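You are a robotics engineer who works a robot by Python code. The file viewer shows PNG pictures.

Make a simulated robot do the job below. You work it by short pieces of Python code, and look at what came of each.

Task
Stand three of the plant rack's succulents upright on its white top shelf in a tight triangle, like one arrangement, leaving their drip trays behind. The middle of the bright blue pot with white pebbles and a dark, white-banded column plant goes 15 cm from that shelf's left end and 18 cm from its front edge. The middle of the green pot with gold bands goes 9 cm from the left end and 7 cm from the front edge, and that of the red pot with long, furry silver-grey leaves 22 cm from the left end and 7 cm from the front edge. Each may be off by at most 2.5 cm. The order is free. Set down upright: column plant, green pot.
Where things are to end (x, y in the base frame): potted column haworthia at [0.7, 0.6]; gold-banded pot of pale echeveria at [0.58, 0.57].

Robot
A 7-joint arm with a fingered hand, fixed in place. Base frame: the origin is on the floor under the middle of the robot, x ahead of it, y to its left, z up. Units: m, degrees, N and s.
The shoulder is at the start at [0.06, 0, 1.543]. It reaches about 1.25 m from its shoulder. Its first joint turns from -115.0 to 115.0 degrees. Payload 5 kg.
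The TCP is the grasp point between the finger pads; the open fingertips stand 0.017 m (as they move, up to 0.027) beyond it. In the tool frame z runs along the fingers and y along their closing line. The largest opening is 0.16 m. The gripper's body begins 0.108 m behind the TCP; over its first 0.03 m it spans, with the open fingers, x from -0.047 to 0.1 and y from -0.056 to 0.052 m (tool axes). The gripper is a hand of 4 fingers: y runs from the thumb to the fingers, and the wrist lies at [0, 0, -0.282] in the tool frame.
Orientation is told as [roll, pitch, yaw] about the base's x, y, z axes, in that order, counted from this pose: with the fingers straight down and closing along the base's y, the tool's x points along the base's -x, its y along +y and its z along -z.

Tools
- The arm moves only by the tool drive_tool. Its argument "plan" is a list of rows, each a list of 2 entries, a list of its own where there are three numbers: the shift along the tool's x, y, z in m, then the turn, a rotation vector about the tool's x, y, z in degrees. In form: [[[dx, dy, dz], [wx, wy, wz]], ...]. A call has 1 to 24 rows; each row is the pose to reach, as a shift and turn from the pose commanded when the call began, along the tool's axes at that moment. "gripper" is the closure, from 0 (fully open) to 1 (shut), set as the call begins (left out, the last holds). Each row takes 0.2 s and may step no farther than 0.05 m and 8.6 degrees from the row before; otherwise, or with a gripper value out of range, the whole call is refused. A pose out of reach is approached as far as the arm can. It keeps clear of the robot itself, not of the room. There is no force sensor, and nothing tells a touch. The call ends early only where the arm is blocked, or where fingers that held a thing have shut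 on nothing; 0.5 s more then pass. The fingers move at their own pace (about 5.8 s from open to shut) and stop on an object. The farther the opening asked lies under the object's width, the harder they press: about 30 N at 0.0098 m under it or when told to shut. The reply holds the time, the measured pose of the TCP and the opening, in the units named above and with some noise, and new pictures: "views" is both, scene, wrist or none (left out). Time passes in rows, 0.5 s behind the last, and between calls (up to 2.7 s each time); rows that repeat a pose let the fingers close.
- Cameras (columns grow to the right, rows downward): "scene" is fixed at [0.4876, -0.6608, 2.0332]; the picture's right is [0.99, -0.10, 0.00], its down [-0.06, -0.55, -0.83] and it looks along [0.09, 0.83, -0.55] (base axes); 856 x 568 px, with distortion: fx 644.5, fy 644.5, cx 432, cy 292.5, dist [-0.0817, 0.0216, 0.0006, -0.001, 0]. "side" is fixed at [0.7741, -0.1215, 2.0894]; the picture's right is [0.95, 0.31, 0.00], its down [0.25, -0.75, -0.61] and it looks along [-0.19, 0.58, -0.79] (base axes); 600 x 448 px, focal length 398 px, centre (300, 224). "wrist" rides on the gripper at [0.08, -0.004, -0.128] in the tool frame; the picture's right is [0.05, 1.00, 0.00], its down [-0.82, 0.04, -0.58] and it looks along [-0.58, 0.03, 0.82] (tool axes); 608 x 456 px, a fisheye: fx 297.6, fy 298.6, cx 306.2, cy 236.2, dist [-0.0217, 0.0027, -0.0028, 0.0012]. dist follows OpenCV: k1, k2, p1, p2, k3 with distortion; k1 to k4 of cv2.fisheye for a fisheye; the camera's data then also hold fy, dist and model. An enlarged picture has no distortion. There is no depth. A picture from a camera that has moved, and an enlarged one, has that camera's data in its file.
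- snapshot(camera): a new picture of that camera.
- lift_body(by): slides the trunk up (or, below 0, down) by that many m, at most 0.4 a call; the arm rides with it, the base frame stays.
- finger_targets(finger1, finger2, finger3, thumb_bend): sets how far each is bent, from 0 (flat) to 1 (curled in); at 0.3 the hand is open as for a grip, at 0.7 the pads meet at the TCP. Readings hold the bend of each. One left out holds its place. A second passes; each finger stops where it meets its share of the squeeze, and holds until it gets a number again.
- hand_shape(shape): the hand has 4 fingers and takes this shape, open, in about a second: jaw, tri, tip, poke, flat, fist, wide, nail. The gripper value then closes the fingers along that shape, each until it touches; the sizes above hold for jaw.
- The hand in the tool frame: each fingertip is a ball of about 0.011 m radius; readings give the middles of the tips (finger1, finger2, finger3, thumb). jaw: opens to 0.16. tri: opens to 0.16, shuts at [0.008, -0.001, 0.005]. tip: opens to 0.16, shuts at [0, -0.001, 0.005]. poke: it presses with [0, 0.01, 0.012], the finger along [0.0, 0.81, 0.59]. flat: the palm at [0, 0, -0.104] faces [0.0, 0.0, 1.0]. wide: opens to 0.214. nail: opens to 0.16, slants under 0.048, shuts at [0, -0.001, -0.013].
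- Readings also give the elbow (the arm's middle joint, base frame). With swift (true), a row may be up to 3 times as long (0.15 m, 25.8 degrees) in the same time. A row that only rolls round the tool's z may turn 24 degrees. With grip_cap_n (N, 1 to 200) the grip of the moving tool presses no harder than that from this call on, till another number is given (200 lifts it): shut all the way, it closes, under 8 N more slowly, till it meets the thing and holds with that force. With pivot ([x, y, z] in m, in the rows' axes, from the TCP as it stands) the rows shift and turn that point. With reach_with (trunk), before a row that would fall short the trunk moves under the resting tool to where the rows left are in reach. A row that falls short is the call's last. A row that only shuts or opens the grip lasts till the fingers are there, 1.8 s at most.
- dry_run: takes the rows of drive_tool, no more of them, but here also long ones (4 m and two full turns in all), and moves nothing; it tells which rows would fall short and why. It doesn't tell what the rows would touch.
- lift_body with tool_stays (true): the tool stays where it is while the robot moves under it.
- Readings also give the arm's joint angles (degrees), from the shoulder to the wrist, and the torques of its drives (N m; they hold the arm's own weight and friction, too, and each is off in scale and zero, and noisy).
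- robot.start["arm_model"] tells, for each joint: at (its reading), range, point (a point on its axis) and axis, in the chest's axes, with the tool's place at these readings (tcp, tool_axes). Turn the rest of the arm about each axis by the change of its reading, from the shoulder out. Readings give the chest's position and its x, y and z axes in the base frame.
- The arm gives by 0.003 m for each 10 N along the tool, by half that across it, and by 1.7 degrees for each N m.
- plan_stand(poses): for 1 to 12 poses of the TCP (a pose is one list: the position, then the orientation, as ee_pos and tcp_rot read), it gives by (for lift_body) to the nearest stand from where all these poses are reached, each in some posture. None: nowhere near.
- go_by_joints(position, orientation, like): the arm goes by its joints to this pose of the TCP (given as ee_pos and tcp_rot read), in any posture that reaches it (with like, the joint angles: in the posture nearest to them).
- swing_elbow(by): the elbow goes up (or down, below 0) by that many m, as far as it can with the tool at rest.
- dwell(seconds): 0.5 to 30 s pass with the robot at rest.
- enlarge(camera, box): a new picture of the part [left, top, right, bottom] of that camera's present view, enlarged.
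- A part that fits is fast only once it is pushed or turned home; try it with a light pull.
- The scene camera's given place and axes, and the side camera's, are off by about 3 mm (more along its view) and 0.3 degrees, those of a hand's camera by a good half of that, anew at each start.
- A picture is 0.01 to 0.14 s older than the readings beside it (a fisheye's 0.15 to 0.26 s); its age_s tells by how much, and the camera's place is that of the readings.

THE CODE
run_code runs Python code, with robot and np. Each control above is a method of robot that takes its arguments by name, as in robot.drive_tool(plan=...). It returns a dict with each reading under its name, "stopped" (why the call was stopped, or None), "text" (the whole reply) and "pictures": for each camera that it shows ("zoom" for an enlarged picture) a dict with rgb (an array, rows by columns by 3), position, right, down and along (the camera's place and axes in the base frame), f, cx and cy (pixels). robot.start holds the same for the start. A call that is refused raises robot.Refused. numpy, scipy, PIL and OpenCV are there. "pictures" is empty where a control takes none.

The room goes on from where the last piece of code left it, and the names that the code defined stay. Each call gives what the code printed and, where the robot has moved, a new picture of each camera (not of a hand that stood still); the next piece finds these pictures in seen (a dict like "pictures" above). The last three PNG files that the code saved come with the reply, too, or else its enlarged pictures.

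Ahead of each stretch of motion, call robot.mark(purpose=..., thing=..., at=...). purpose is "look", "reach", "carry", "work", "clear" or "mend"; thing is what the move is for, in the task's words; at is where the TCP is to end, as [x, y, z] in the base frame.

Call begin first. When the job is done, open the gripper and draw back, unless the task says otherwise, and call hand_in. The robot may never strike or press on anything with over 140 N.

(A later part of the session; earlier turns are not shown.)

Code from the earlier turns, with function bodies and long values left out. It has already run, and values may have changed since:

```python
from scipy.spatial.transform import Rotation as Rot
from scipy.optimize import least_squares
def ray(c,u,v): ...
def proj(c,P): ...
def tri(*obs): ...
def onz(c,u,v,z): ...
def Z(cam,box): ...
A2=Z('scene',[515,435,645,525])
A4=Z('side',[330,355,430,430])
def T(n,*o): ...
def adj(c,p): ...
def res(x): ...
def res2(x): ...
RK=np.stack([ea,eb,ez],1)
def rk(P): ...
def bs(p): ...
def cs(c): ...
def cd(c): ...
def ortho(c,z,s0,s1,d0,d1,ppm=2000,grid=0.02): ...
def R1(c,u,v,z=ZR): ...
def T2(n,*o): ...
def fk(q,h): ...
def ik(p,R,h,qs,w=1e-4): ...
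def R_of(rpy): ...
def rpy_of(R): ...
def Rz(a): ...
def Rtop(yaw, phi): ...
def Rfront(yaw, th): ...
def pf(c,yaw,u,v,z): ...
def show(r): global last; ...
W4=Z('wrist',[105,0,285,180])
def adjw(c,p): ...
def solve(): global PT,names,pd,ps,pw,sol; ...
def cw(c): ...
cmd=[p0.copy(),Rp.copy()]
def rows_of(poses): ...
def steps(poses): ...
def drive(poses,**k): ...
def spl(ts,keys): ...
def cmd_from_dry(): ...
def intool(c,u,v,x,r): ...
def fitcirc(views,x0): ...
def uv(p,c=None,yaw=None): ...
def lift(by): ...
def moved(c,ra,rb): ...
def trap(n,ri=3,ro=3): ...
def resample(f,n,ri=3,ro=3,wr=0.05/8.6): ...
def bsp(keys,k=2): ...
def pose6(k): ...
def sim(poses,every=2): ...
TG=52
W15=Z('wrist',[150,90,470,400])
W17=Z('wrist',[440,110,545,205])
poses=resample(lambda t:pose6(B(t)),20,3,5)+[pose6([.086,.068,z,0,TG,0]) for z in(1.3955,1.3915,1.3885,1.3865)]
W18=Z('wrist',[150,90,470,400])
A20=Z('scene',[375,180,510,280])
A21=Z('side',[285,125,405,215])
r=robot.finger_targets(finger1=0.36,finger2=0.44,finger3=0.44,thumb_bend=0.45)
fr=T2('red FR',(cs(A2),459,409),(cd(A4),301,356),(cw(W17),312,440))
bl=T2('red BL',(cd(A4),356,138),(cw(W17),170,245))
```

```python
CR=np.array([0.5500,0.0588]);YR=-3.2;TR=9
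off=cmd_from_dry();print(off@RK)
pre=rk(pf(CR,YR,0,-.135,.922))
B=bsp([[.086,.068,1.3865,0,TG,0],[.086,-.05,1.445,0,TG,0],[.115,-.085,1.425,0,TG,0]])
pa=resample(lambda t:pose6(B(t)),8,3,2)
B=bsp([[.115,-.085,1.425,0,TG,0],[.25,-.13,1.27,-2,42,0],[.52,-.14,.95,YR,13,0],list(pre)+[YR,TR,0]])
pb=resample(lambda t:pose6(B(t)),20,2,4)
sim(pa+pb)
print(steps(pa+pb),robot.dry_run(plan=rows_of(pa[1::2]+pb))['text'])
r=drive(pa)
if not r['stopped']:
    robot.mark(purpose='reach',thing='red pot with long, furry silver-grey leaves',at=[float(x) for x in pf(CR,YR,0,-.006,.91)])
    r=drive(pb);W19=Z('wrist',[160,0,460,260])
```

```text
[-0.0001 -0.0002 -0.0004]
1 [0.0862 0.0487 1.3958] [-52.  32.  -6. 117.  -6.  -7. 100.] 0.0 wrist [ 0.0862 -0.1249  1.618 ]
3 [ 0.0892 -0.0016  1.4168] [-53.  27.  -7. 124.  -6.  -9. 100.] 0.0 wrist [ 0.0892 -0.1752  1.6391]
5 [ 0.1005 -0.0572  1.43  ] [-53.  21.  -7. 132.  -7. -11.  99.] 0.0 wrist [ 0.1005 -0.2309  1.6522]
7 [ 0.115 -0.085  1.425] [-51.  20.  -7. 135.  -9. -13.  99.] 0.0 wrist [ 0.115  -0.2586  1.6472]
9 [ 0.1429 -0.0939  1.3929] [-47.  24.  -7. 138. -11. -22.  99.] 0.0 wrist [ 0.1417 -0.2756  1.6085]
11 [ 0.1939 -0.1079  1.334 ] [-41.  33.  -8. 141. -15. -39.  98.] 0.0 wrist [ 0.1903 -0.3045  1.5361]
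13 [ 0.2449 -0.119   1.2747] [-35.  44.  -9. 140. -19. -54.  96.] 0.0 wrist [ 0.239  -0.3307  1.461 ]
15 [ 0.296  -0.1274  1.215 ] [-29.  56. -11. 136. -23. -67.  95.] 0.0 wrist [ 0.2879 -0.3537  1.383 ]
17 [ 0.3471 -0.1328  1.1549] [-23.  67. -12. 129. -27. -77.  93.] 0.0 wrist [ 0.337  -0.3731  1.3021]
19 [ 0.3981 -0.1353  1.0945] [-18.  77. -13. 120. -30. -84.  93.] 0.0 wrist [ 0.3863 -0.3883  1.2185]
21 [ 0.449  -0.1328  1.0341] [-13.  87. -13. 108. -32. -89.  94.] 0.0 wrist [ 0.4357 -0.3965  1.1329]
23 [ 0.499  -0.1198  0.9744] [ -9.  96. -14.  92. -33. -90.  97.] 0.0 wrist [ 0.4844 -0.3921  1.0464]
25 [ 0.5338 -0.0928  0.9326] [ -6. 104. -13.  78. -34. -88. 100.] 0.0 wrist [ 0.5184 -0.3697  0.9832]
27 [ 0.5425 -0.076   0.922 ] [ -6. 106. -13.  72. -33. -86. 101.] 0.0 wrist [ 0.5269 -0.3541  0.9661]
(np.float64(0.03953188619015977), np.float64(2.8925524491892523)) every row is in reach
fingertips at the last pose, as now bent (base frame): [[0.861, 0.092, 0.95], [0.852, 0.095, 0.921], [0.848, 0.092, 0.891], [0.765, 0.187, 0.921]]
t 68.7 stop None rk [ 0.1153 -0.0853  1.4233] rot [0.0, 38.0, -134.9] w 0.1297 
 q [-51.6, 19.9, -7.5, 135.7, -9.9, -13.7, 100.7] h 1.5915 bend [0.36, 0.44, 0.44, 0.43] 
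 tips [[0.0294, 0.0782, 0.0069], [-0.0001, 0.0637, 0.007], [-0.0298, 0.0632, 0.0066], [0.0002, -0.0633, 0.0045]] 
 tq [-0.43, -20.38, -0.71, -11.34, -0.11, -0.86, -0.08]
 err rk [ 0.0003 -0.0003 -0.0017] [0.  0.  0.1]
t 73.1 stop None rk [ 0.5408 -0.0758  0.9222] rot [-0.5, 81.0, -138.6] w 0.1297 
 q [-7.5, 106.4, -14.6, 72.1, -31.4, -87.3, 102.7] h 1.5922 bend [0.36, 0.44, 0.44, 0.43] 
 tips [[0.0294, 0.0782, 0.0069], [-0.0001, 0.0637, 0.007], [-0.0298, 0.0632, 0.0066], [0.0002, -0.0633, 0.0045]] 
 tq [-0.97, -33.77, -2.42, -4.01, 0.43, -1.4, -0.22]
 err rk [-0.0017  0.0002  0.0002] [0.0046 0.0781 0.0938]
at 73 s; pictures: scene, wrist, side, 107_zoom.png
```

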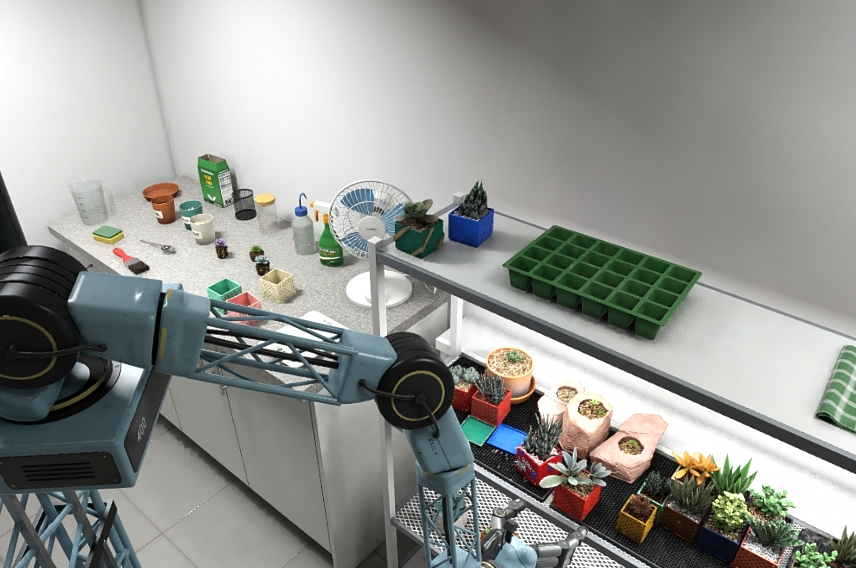

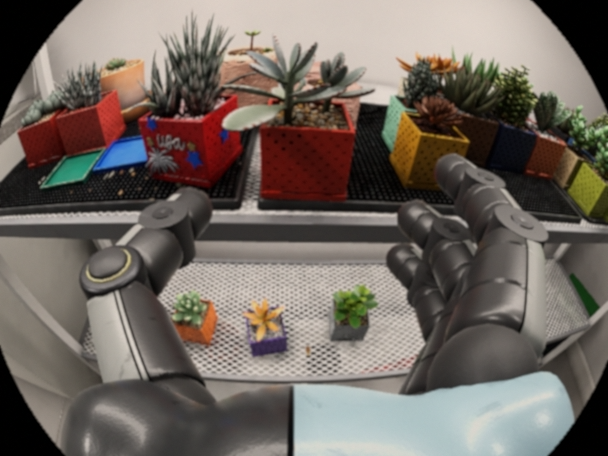

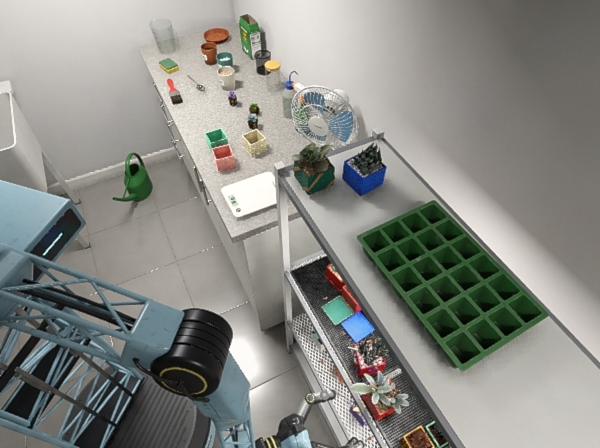

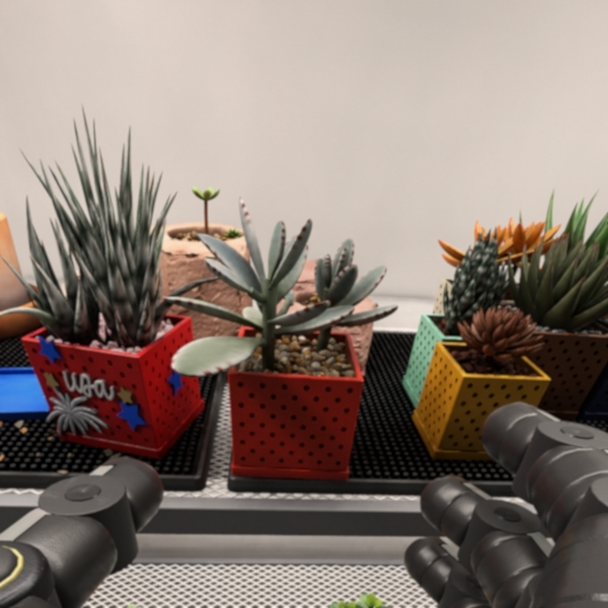

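```python
W20=Z('wrist',[210,30,390,215])
A23=Z('scene',[375,180,510,280]);A24=Z('side',[280,125,400,215])
fr=T2('red FR',(cs(A2),459,409),(cd(A4),301,356),(cw(W17),312,440),(cw(W19),364,381));bl=T2('red BL',(cd(A4),356,138),(cw(W17),170,245),(cw(W19),238,327))
print([uv(R1(cw(W19),*p,fr[2]),CR,YR) for p in[(364,381),(229,373),(238,327),(351,334)]])
T2('base FR',(cs(A2),436,541),(cd(A4),279,396),(cw(W19),349,480));T2('base FL',(cs(A2),251,422),(cd(A4),195,243),(cw(W19),231,475))
T2('big leaf',(cs(A2),175,303),(cd(A4),125,201),(cw(W19),181,374));T2('leaf9',(cs(A2),586,318),(cd(A4),416,349),(cw(W19),397,308));T2('usa leaf',(cs(A2),320,128),(cw(W19),228,279))
```

```text
red FR [0.5856 0.0195 0.9283] [0.0009, 0.0014, 0.0013, 0.0017]
red BL [0.5146 0.0975 0.9263] [0.0017, 0.0005, 0.0019]
[array([ 0.0376, -0.0413,  0.9283]), array([-0.0358, -0.0411,  0.9283]), array([-0.0388,  0.031 ,  0.9283]), array([0.0373, 0.031 , 0.9283])]
base FR [0.5875 0.0195 0.8582] [0.0008, 0.0004, 0.0012]
base FL [0.5102 0.0214 0.8589] [0.0009, 0.0011, 0.0011]
big leaf [ 0.4936 -0.0183  0.9453] [0.0029, 0.0015, 0.0016]
leaf9 [0.608  0.0614 0.9533] [0.0011, 0.0006, 0.0009]
usa leaf [0.5038 0.0697 0.9633] [0.0064, 0.0064]
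at 73 s; pictures: 109_zoom.png, 110_zoom.png, 111_zoom.png
```

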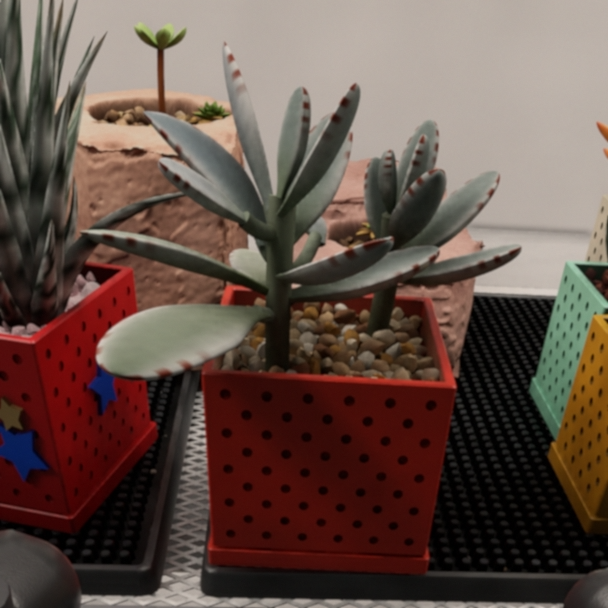

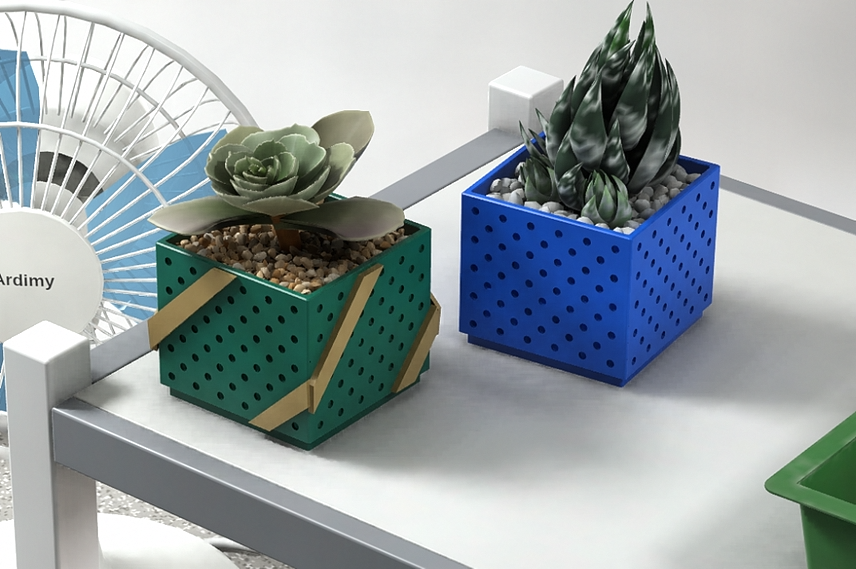

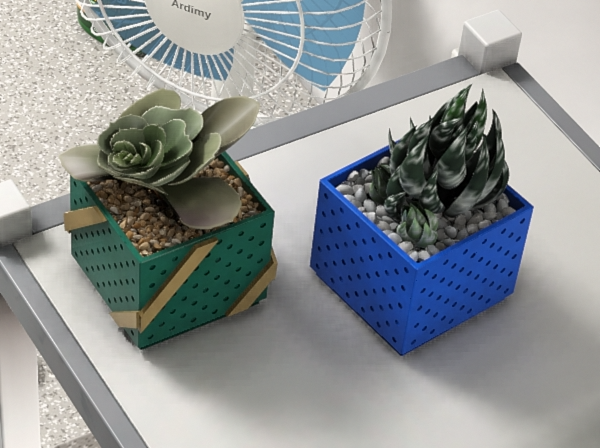

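```python
Rr=Rfront(YR,TR)
B=bsp([[0,-.135,.922],[0,-.10,.909],[0,-.007,.909]])
r=drive(resample(lambda t:(pf(CR,YR,*B(t)),Rr),10,2,4))
if not r['stopped']:
    r=robot.finger_targets(finger2=0.565,finger3=0.555,thumb_bend=0.555);show(r)
W21=Z('wrist',[150,20,470,340]);A25=Z('scene',[515,440,645,530])
```

```text
t 75.9 stop None rk [0.5486 0.0526 0.9087] rot [-0.4, 80.9, -138.6] w 0.1297 
 q [-6.1, 110.4, -4.3, 52.0, -37.3, -69.0, 104.0] h 1.5917 bend [0.36, 0.44, 0.44, 0.43] 
 tips [[0.0294, 0.0782, 0.0069], [-0.0001, 0.0637, 0.007], [-0.0298, 0.0632, 0.0066], [0.0002, -0.0633, 0.0045]] 
 tq [-0.26, -35.83, 0.2, -9.07, 0.29, -1.32, -0.13]
 err rk [-0.001   0.0008 -0.0003] [-0.0961  0.0687 -0.005 ]
t 77.2 stop None rk [0.5483 0.0523 0.9088] rot [0.6, 80.9, -137.6] w 0.1118 
 q [-6.1, 110.4, -4.4, 52.1, -37.3, -69.0, 103.8] h 1.5917 bend [0.36, 0.51, 0.51, 0.54] 
 tips [[0.0294, 0.0782, 0.0069], [-0.0004, 0.0478, 0.0069], [-0.0308, 0.0477, 0.0071], [-0.0001, -0.046, 0.0052]] 
 tq [1.07, -36.28, 0.47, -9.7, 0.64, -1.12, -0.07]
at 77 s; pictures: scene, wrist, side, 114_zoom.png, 115_zoom.png
```

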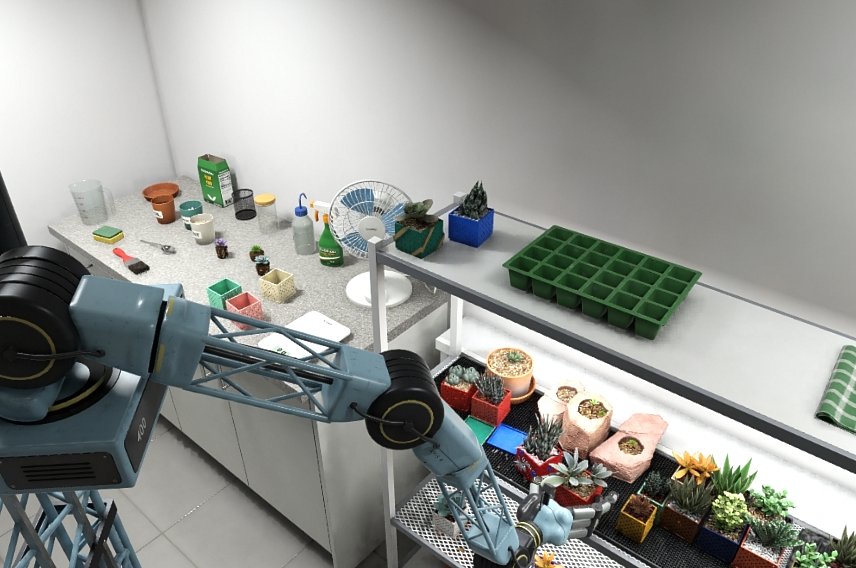

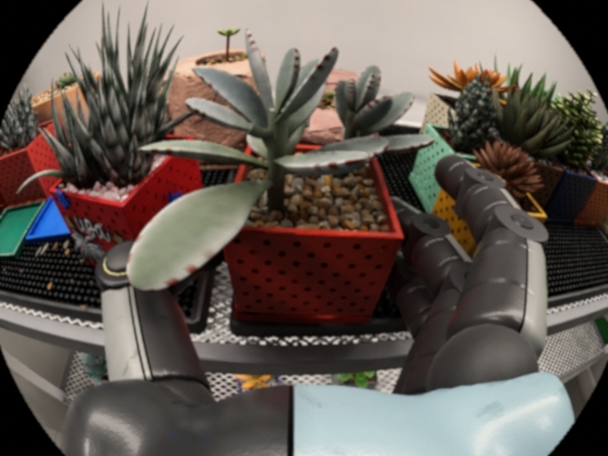

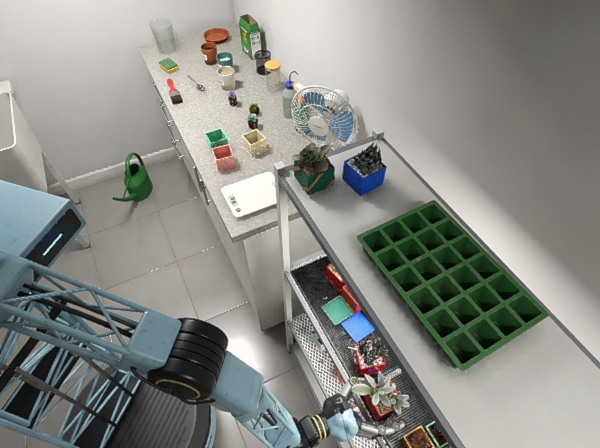

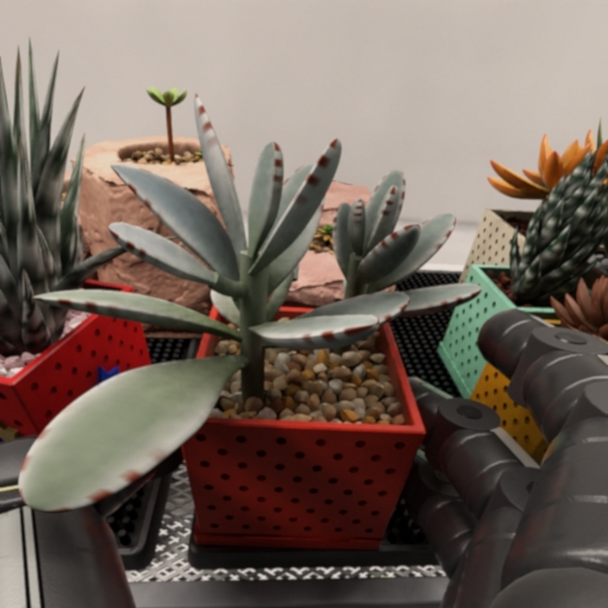

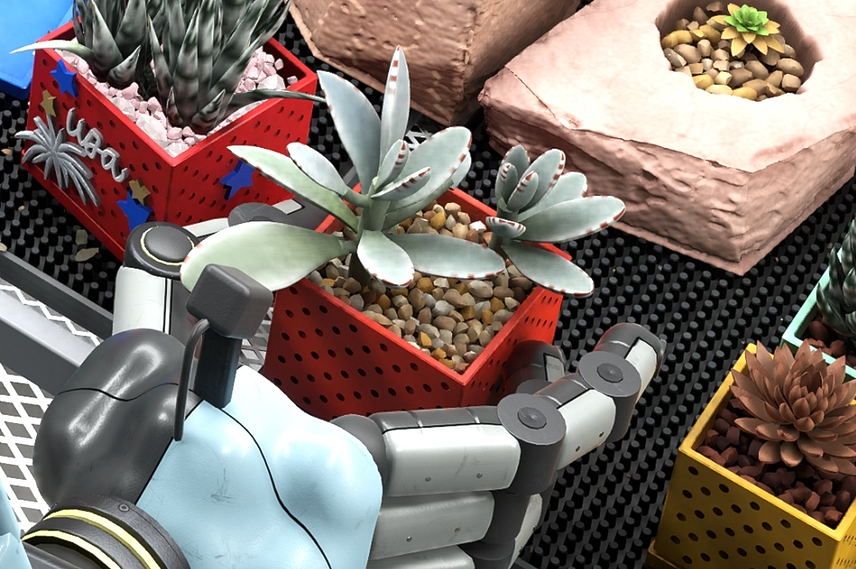

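```python
rr=last
robot.mark(purpose='carry',thing='red pot with long, furry silver-grey leaves',at=[float(x) for x in bs([.218,.064,1.387])])
r=drive([(pf(CR,YR,0,v,z),Rr) for v,z in[(-.007,.911),(-.007,.915),(-.007,.920),(-.008,.926),(-.011,.931)]])
W22=Z('wrist',[150,20,470,340]);A26=Z('scene',[515,440,645,530])
```

```text
t 78.8 stop None rk [0.5513 0.0481 0.9292] rot [-0.4, 80.8, -138.5] w 0.111 
 q [-5.9, 106.8, -4.3, 57.7, -37.3, -70.7, 102.8] h 1.5917 bend [0.36, 0.51, 0.51, 0.54] 
 tips [[0.0294, 0.0782, 0.0069], [-0.0004, 0.0496, 0.0068], [-0.0298, 0.0498, 0.0073], [-0.0003, -0.0436, 0.0042]] 
 tq [-0.09, -38.33, 0.55, -11.0, 0.39, -2.07, -0.1]
 err rk [ 0.0019  0.0003 -0.0018] [-0.196   0.0748  0.095 ]
at 79 s; pictures: scene, wrist, side, 118_zoom.png, 119_zoom.png
```

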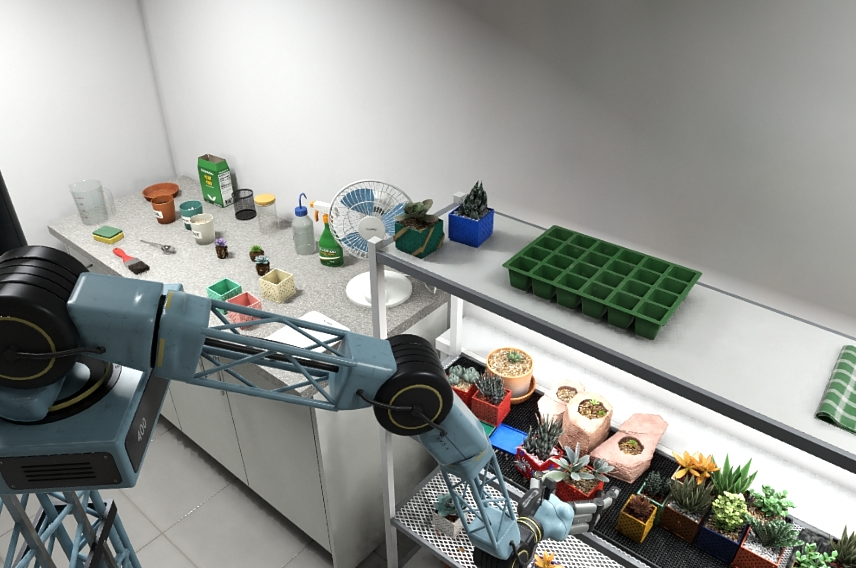

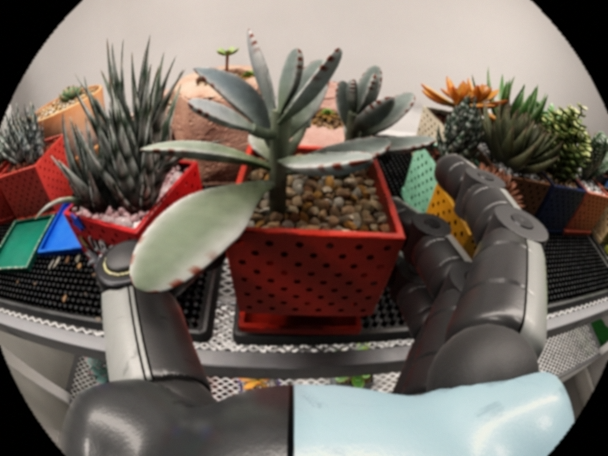

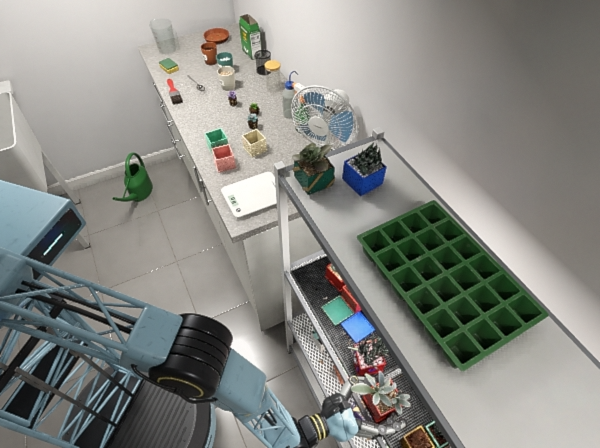

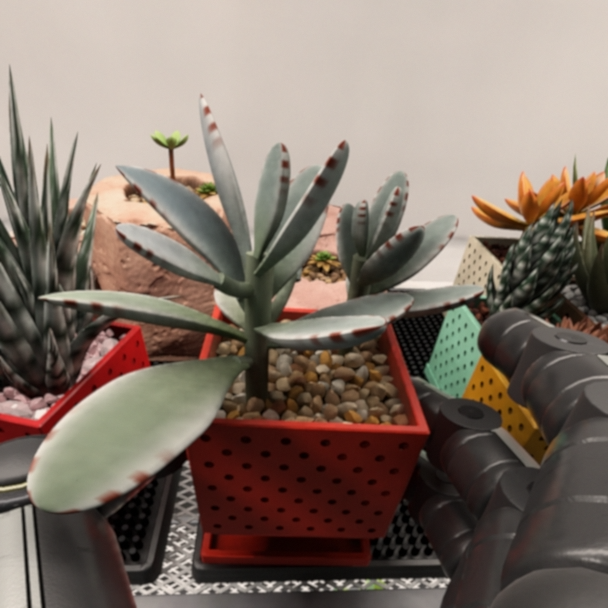

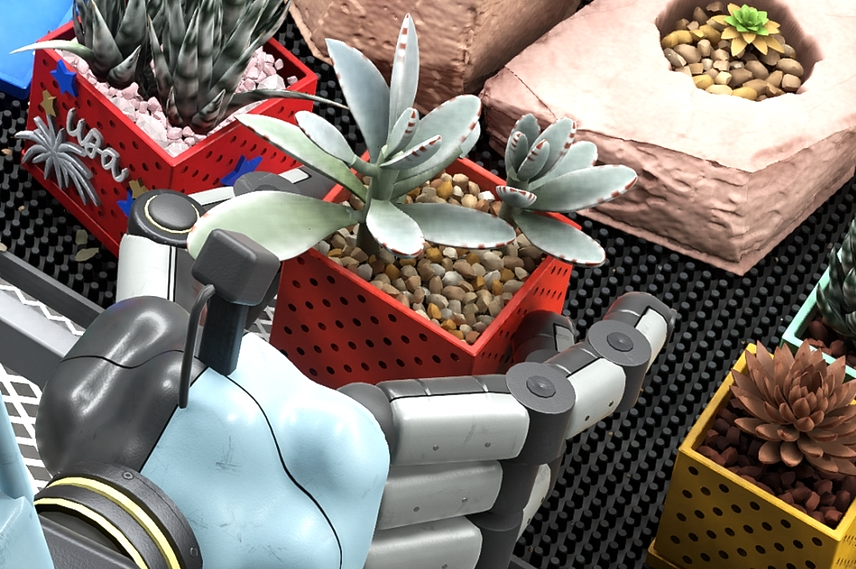

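```python
c0=rk(cmd[0])
B=bsp([list(c0)+[YR,TR,0],[.541,-.115,.945,YR,TR,0],[.47,-.125,1.15,-2,TR,0],[.385,-.115,1.36,0,TR,0]])
pa=resample(lambda t:pose6(B(t)),21,4,3)
B=bsp([[.385,-.115,1.36,0,TR,0],[.345,-.10,1.45,0,TR,0],[.218,-.025,1.435,0,TR,0],[.2135,.064,1.42,0,TR,0],[.2135,.064,1.397,0,TR,0]])
pb=resample(lambda t:pose6(B(t)),16,3,6)
sim(pa+pb);print(steps(pa+pb))
d=robot.dry_run(plan=rows_of(pa[::2]+pb[1::2]));print(d['text'])
if 'every row is in reach' in d['text']:
    r=drive(pa);W23=Z('wrist',[150,20,470,340])
```

```text
1 [0.5484 0.0304 0.9328] [ -5. 106.  -5.  61. -37. -73. 102.] 0.0 wrist [ 0.5328 -0.2477  0.9769]
3 [ 0.5442 -0.0181  0.942 ] [ -4. 103.  -6.  70. -38. -79.  99.] 0.0 wrist [ 0.5288 -0.2962  0.9861]
5 [ 0.5342 -0.0756  0.9672] [ -2.  99.  -7.  81. -39. -85.  96.] 0.0 wrist [ 0.5194 -0.3538  1.0113]
7 [ 0.517  -0.1135  1.0145] [ -2.  94.  -8.  92. -40. -91.  92.] 0.0 wrist [ 0.5035 -0.3917  1.0586]
9 [ 0.4961 -0.121   1.0741] [ -3.  87.  -8. 102. -41. -93.  91.] 0.0 wrist [ 0.4843 -0.3993  1.1182]
11 [ 0.474  -0.1217  1.1341] [ -4.  80.  -8. 110. -41. -94.  89.] 0.0 wrist [ 0.4643 -0.4     1.1782]
13 [ 0.4511 -0.1209  1.1938] [ -6.  73.  -8. 118. -41. -94.  89.] 0.0 wrist [ 0.4438 -0.3994  1.2379]
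15 [ 0.4278 -0.1193  1.2533] [ -7.  66.  -8. 125. -40. -94.  89.] 0.0 wrist [ 0.423  -0.3978  1.2974]
17 [ 0.4041 -0.1171  1.3126] [ -9.  59.  -7. 131. -40. -92.  89.] 0.0 wrist [ 0.4019 -0.3956  1.3567]
19 [ 0.3874 -0.1153  1.3541] [-10.  53.  -7. 134. -39. -90.  90.] 0.0 wrist [ 0.3871 -0.3938  1.3982]
21 [ 0.3827 -0.1141  1.365 ] [-11.  51.  -7. 135. -39. -89.  90.] 0.0 wrist [ 0.3827 -0.3927  1.4091]
23 [ 0.3643 -0.1064  1.3979] [-12.  47.  -6. 138. -37. -87.  91.] 0.0 wrist [ 0.3643 -0.3849  1.442 ]
25 [ 0.3273 -0.0882  1.4336] [-16.  41.  -3. 140. -32. -83.  91.] 0.0 wrist [ 0.3273 -0.3668  1.4777]
27 [ 0.2805 -0.0619  1.4424] [-20.  40.  -0. 140. -25. -81.  90.] 0.0 wrist [ 0.2805 -0.3405  1.4865]
29 [ 0.2376 -0.0283  1.4359] [-25.  41.   3. 138. -18. -79.  88.] 0.0 wrist [ 0.2376 -0.3068  1.48  ]
31 [0.2158 0.0185 1.4277] [-27.  43.   5. 132. -14. -76.  88.] 0.0 wrist [ 0.2158 -0.26    1.4718]
33 [0.214  0.0537 1.4155] [-28.  46.   5. 127. -13. -73.  88.] 0.0 wrist [ 0.214  -0.2248  1.4596]
35 [0.2135 0.0638 1.3997] [-29.  48.   5. 125. -12. -74.  88.] 0.0 wrist [ 0.2135 -0.2147  1.4439]
(np.float64(0.031965223299632424), np.float64(0.27354403396015814))
every row is in reach
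fingertips at the last pose, as now bent (base frame): [[0.734, 0.422, 1.425], [0.71, 0.44, 1.395], [0.707, 0.436, 1.366], [0.642, 0.503, 1.396]]
t 86.4 stop None rk [ 0.3849 -0.115   1.3594] rot [-0.2, 80.8, -135.3] w 0.111 
 q [-11.3, 52.3, -8.0, 134.8, -38.9, -90.1, 90.7] h 1.5918 bend [0.36, 0.51, 0.51, 0.54] 
 tips [[0.0294, 0.0782, 0.0069], [-0.0004, 0.0496, 0.0068], [-0.0298, 0.0498, 0.0073], [-0.0003, -0.0436, 0.0042]] 
 tq [-1.03, -29.03, -0.42, -2.43, 0.03, -2.03, -0.2]
 err rk [-0.0001 -0.     -0.0006] [-0.1999  0.0322 -0.1025]
at 87 s; pictures: scene, wrist, side, 123_zoom.png
```

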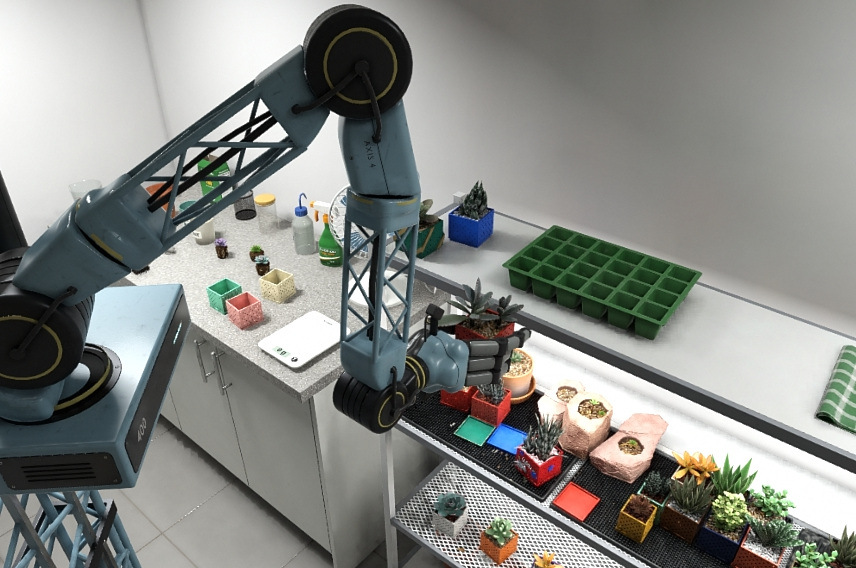

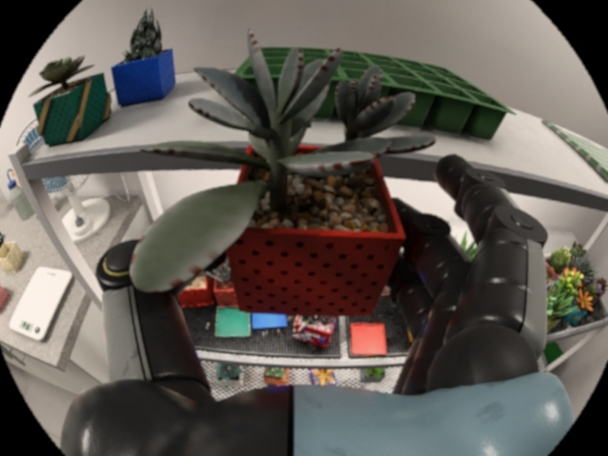

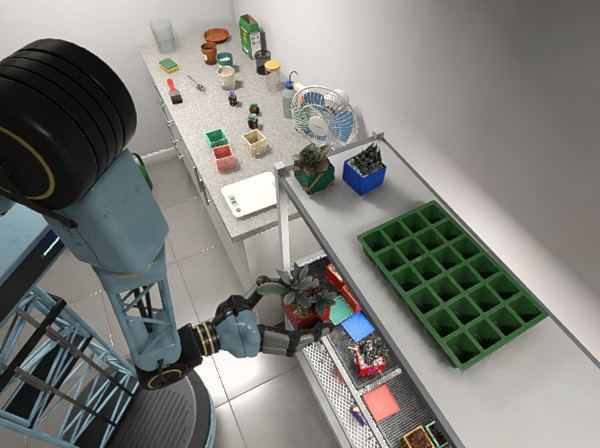

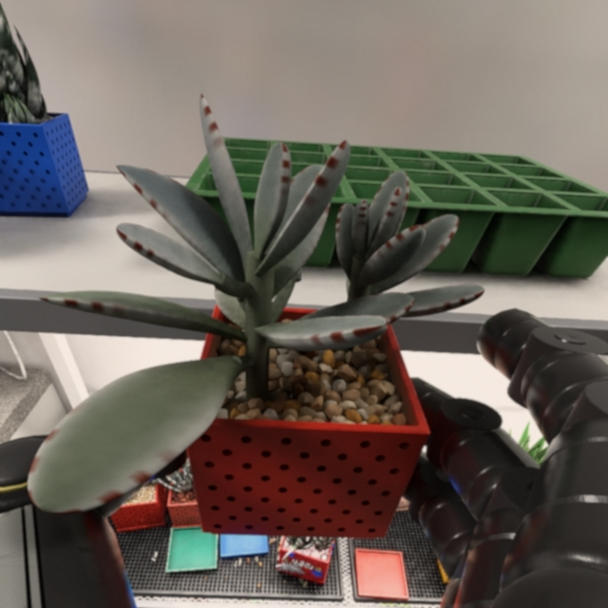

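```python
A27=Z('scene',[435,300,540,370]);A28=Z('side',[270,275,350,335])
```

```text
at 89 s; pictures: 125_zoom.png, 126_zoom.png
```

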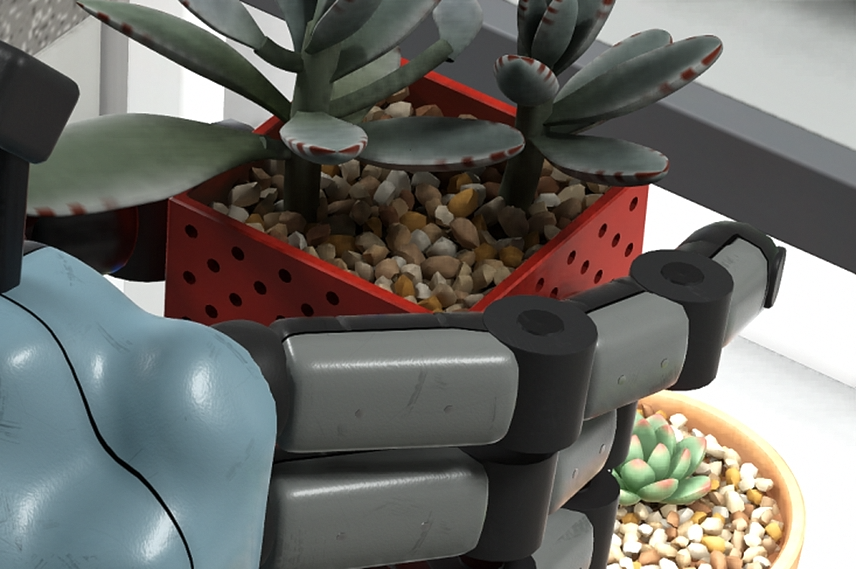

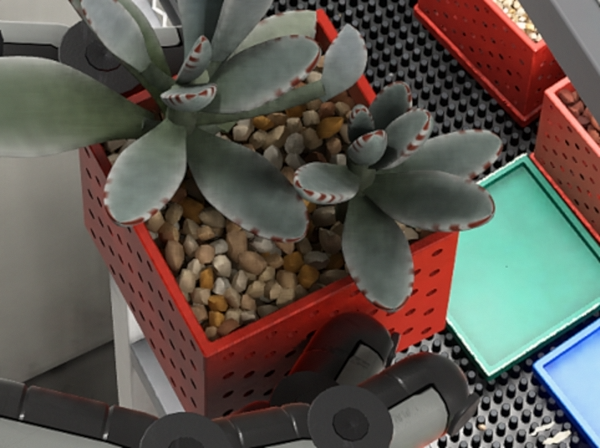

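```python
t=rk(last['ee_pos'])
print(T2('FR',(cd(A28),206,351),(cw(W23),430,430))-t)
def potfit(ob,x0):
    def f(x):
        R=Rot.from_rotvec(x[3:6]).as_matrix();r=[]
        for (a,b,z),c,u,v in ob:r+=list(proj(c,bs(x[:3]+R@np.array([a*x[6],b*x[6],z*x[7]])))[0]-[u,v])
        return r+[(x[6]-.0372)/.0002,(x[7]-.06)/.0004]
    s=least_squares(f,list(x0)+[0,0,0,.037,.06]);return s.x[:3],np.degrees(s.x[3:6]),s.x[6:],np.abs(s.fun).max()
o=potfit([((1,-1,0),cd(A28),206,351),((1,-1,0),cw(W23),430,430),((-1,-1,0),cs(A27),168,196),((-1,1,0),cd(A28),321,8),((1,-1,-1),cw(W23),385,538),((-1,-1,-1),cw(W23),203,531),((1,1,-1),cd(A28),445,330),((-1,-1,-1),cd(A28),85,226)],t+[0,0,.018]);print(o,o[0]-t)
```

```text
FR [ 0.4262 -0.1473  1.3802] [0.0003, 0.0003]
[ 0.0414 -0.0322  0.0208]
(array([ 0.3888, -0.1106,  1.3801]), array([-0.7574, -0.1145,  0.5527]), array([0.0371, 0.0613]), np.float64(3.3371178831440034)) [0.004  0.0045 0.0207]
at 89 s; pictures: none, as the robot has not moved
```

```python
TP=8.5
B=bsp([[.385,-.115,1.36,0,TR,0],[.345,-.10,1.45,0,TR,0],[.218,-.025,1.435,0,TP,0],[.213,.065,1.42,0,TP,0],[.213,.065,1.395,0,TP,0]])
pb=resample(lambda t:pose6(B(t)),16,3,5)+[pose6([.213,.065,z,0,TP,0]) for z in(1.3915,1.3885,1.386,1.3845)]
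robot.mark(purpose='carry',thing='red pot with long, furry silver-grey leaves',at=[float(x) for x in pb[-1][0]])
r=drive(pb);W24=Z('wrist',[150,20,470,340]);A29=Z('scene',[385,195,535,305]);A30=Z('side',[285,135,405,235])
```

```text
t 93.7 stop None rk [0.2127 0.0652 1.3856] rot [1.1, 81.4, -133.8] w 0.111 
 q [-29.3, 50.0, 4.6, 124.6, -12.5, -75.3, 87.6] h 1.594 bend [0.36, 0.51, 0.51, 0.54] 
 tips [[0.0294, 0.0782, 0.0069], [-0.0004, 0.0496, 0.0068], [-0.0298, 0.0498, 0.0073], [-0.0003, -0.0436, 0.0042]] 
 tq [-0.72, -29.21, 0.55, -5.52, 0.05, -1.14, 0.1]
 err rk [-0.0003  0.0002  0.0011] [-0.0983 -0.1646  0.1122]
at 94 s; pictures: scene, wrist, side, 128_zoom.png, 129_zoom.png, 130_zoom.png
```

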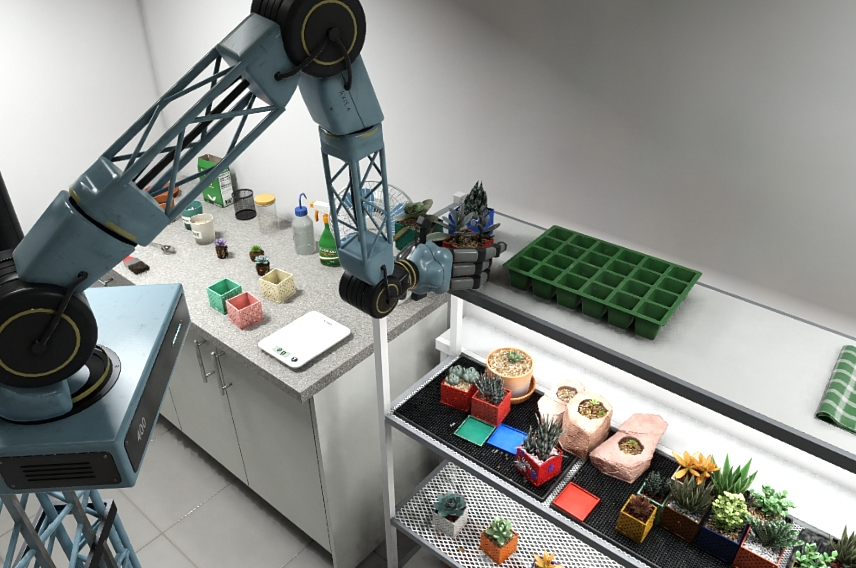

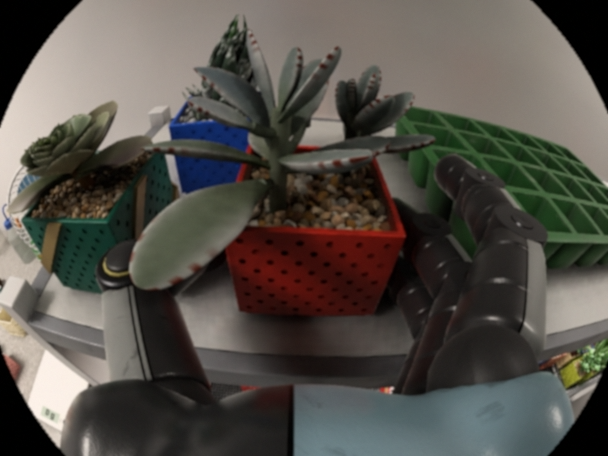

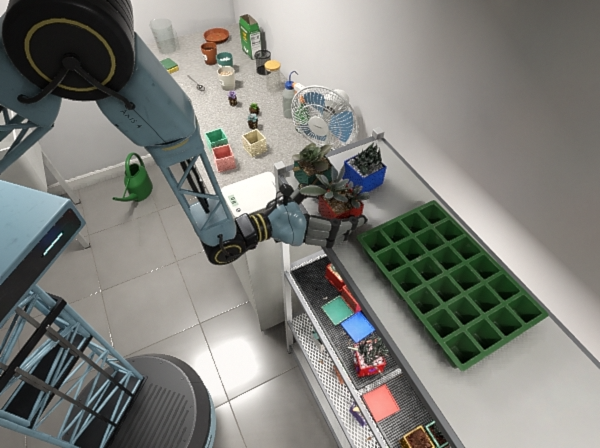

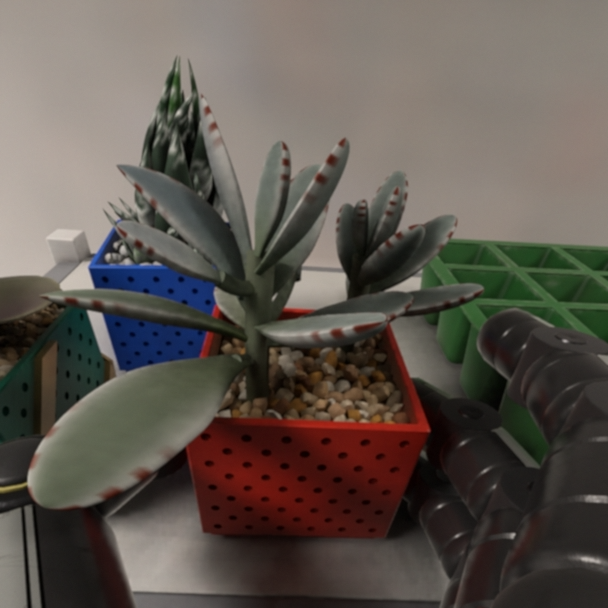

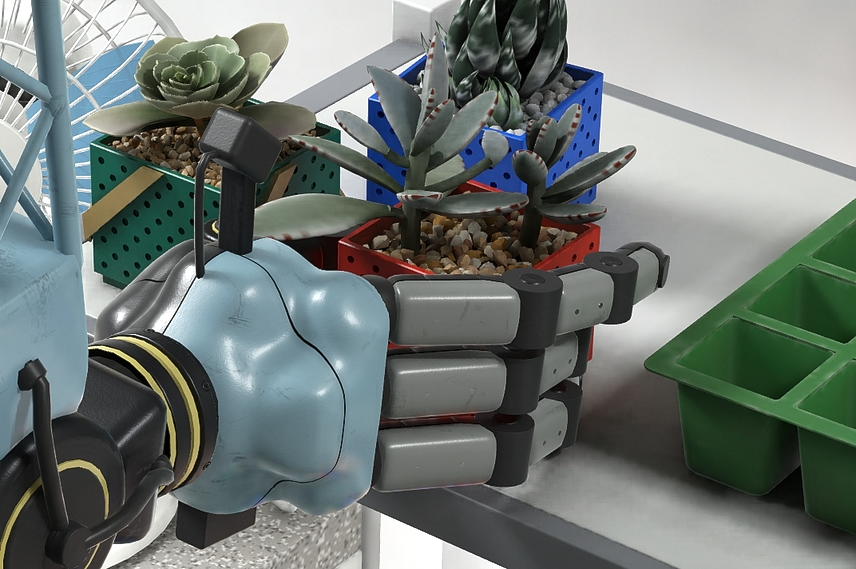

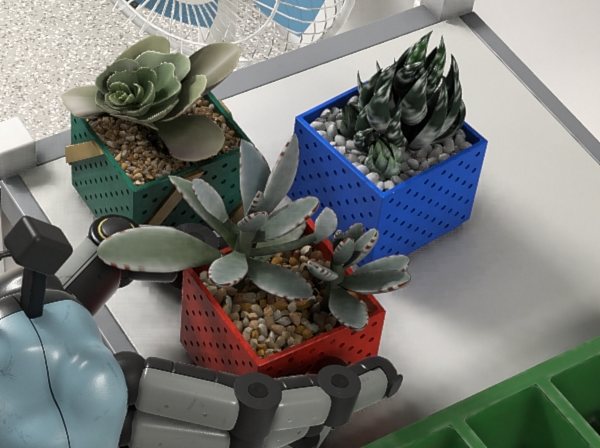

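```python
robot.mark(purpose='clear',thing='red pot with long, furry silver-grey leaves',at=[float(x) for x in bs([.33,-.135,1.39])])
r=robot.finger_targets(finger2=0.45,finger3=0.45,thumb_bend=0.48);show(r)
if r['fingertips'][1][1]>0.056 and r['fingertips'][3][1]<-0.051:
    B=bsp([[.213,.065,1.3845,0,TP,0],[.214,.045,1.389,0,TP,0],[.216,-.04,1.389,0,TP,0]])
    r=drive(resample(lambda t:pose6(B(t)),7,3,2))
    B=bsp([[.216,-.04,1.389,0,TP,0],[.25,-.085,1.39,0,22,0],[.33,-.135,1.39,0,38,0]])
    pc=resample(lambda t:pose6(B(t)),12,3,4)
    if not r['stopped'] and 'every row is in reach' in robot.dry_run(plan=rows_of(pc))['text']: r=drive(pc,gripper=0.0)
E1=Z('scene',[385,175,545,295]);E2=Z('side',[270,125,410,235]);E3=Z('scene',[420,330,640,540])
```

```text
t 95.1 stop None rk [0.2131 0.0654 1.384 ] rot [0.2, 81.3, -134.7] w 0.1242 
 q [-29.2, 50.0, 4.6, 124.7, -12.5, -75.3, 87.7] h 1.5939 bend [0.36, 0.45, 0.45, 0.45] 
 tips [[0.0294, 0.0782, 0.0069], [0.0002, 0.0612, 0.0073], [-0.0294, 0.0602, 0.0076], [0.0002, -0.0568, 0.0046]] 
 tq [-0.63, -29.96, 2.09, -6.11, -0.27, -1.44, -0.13]
t 96.8 stop None rk [ 0.2178 -0.0402  1.3879] rot [0.3, 81.2, -134.6] w 0.1228 
 q [-27.3, 48.4, 2.7, 137.8, -15.4, -86.6, 86.3] h 1.594 bend [0.36, 0.45, 0.45, 0.46] 
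 tips [[0.0294, 0.0782, 0.0069], [0.0002, 0.0612, 0.0073], [-0.0294, 0.0602, 0.0076], [-0.0006, -0.0554, 0.0042]] 
 tq [-0.41, -27.01, 1.32, -1.99, -0.2, -1.4, -0.24]
 err rk [ 0.0018 -0.0002 -0.0011] [-0.2998 -0.0462  0.1034]
t 99.7 stop None rk [ 0.3294 -0.1358  1.3908] rot [0.1, 52.0, -135.0] w 0.1596 
 q [-17.5, 29.0, -5.1, 140.7, -38.8, -44.9, 100.7] h 1.5926 bend [0.3, 0.3, 0.3, 0.28] 
 tips [[0.0301, 0.0904, 0.0058], [0.0002, 0.0914, 0.005], [-0.0307, 0.0909, 0.0056], [0.0, -0.0929, 0.0033]] 
 tq [-0.08, -21.97, -0.52, -5.82, 0.08, -1.17, -0.05]
 err rk [-0.0006 -0.0008  0.0008] [ 0.     -0.0616 -0.0788]
at 100 s; pictures: scene, wrist, side, 136_zoom.png, 137_zoom.png, 138_zoom.png
```

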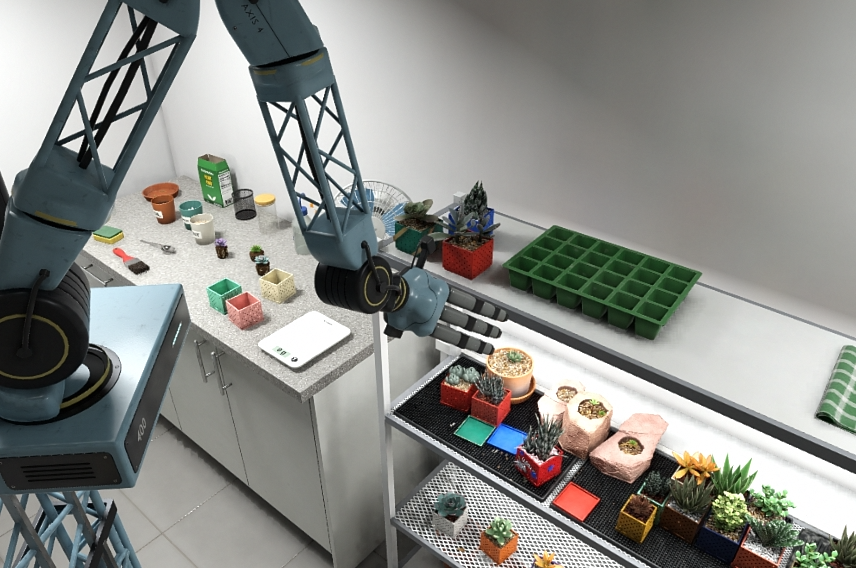

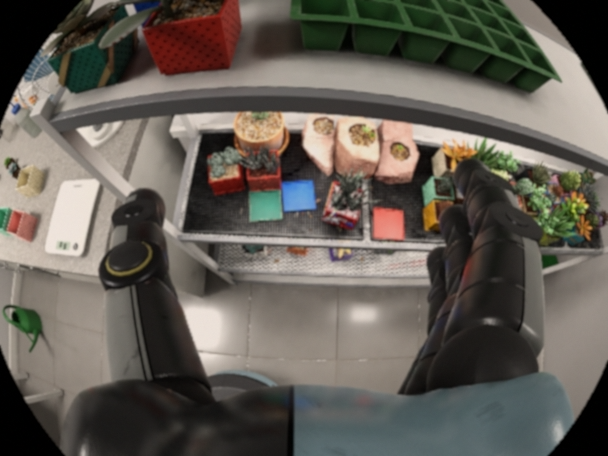

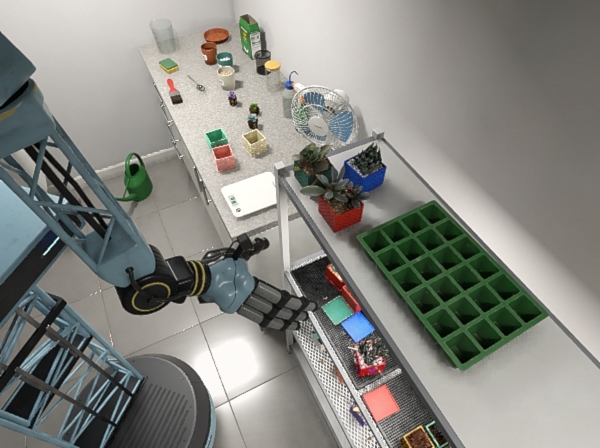

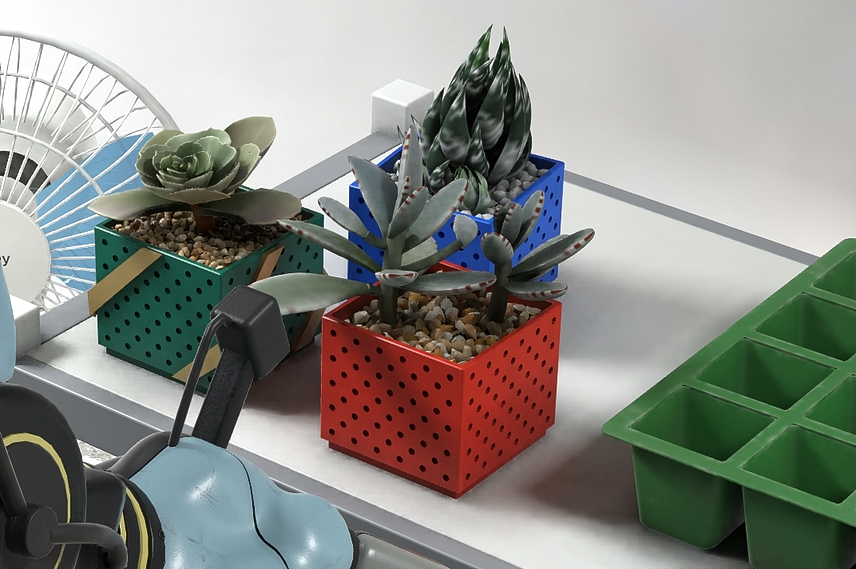

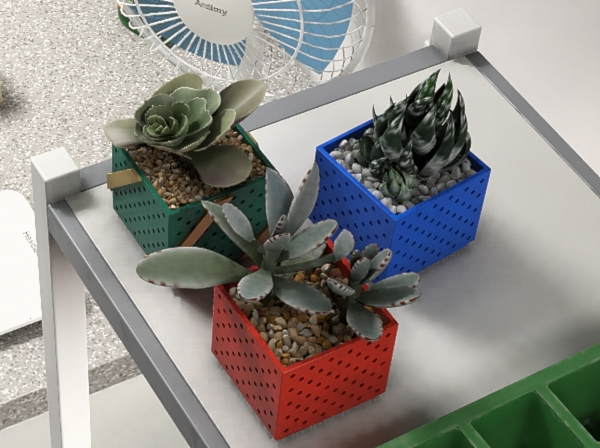

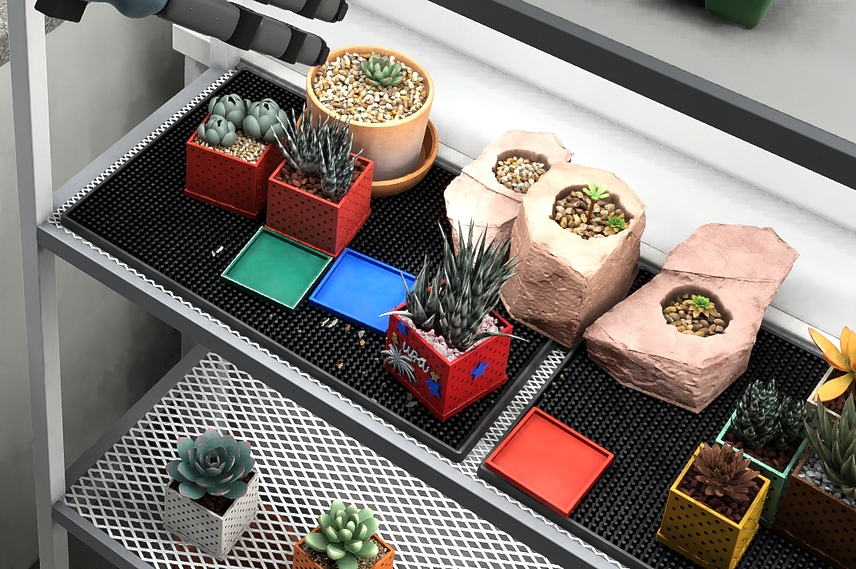

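```python
for n,a,b in[('blue',((349,186),(316,147)),((564,163),(491,169))),('red',((322,318),(214,287)),((562,304),(398,323)))]:
    p=T2(n+' FL',(cs(E1),*a[0]),(cd(E2),*a[1]));q=T2(n+' BR',(cs(E1),*b[0]),(cd(E2),*b[1]));print(n,(p+q)/2,bs((p+q)/2))
p=(R1(cs(E1),95,227,1.405)+R1(cs(E1),323,214,1.405))/2;print('green',p,bs(p))
```

```text
blue FL [0.1133 0.1377 1.4067] [0.0001, 0.0001]
blue BR [0.1765 0.2214 1.4065] [0.0002, 0.0002]
blue [0.1449 0.1795 1.4066] [0.704  0.5999 1.4066]
red FL [0.185  0.028  1.4086] [0.0008, 0.0008]
red BR [0.2541 0.1068 1.4069] [0.0005, 0.0005]
red [0.2195 0.0674 1.4078] [0.6775 0.4678 1.4078]
green [0.0837 0.0723 1.405 ] [0.5849 0.5674 1.405 ]
at 100 s; pictures: none, as the robot has not moved
```

Request:
hand_in()

```text
Handed in.
```

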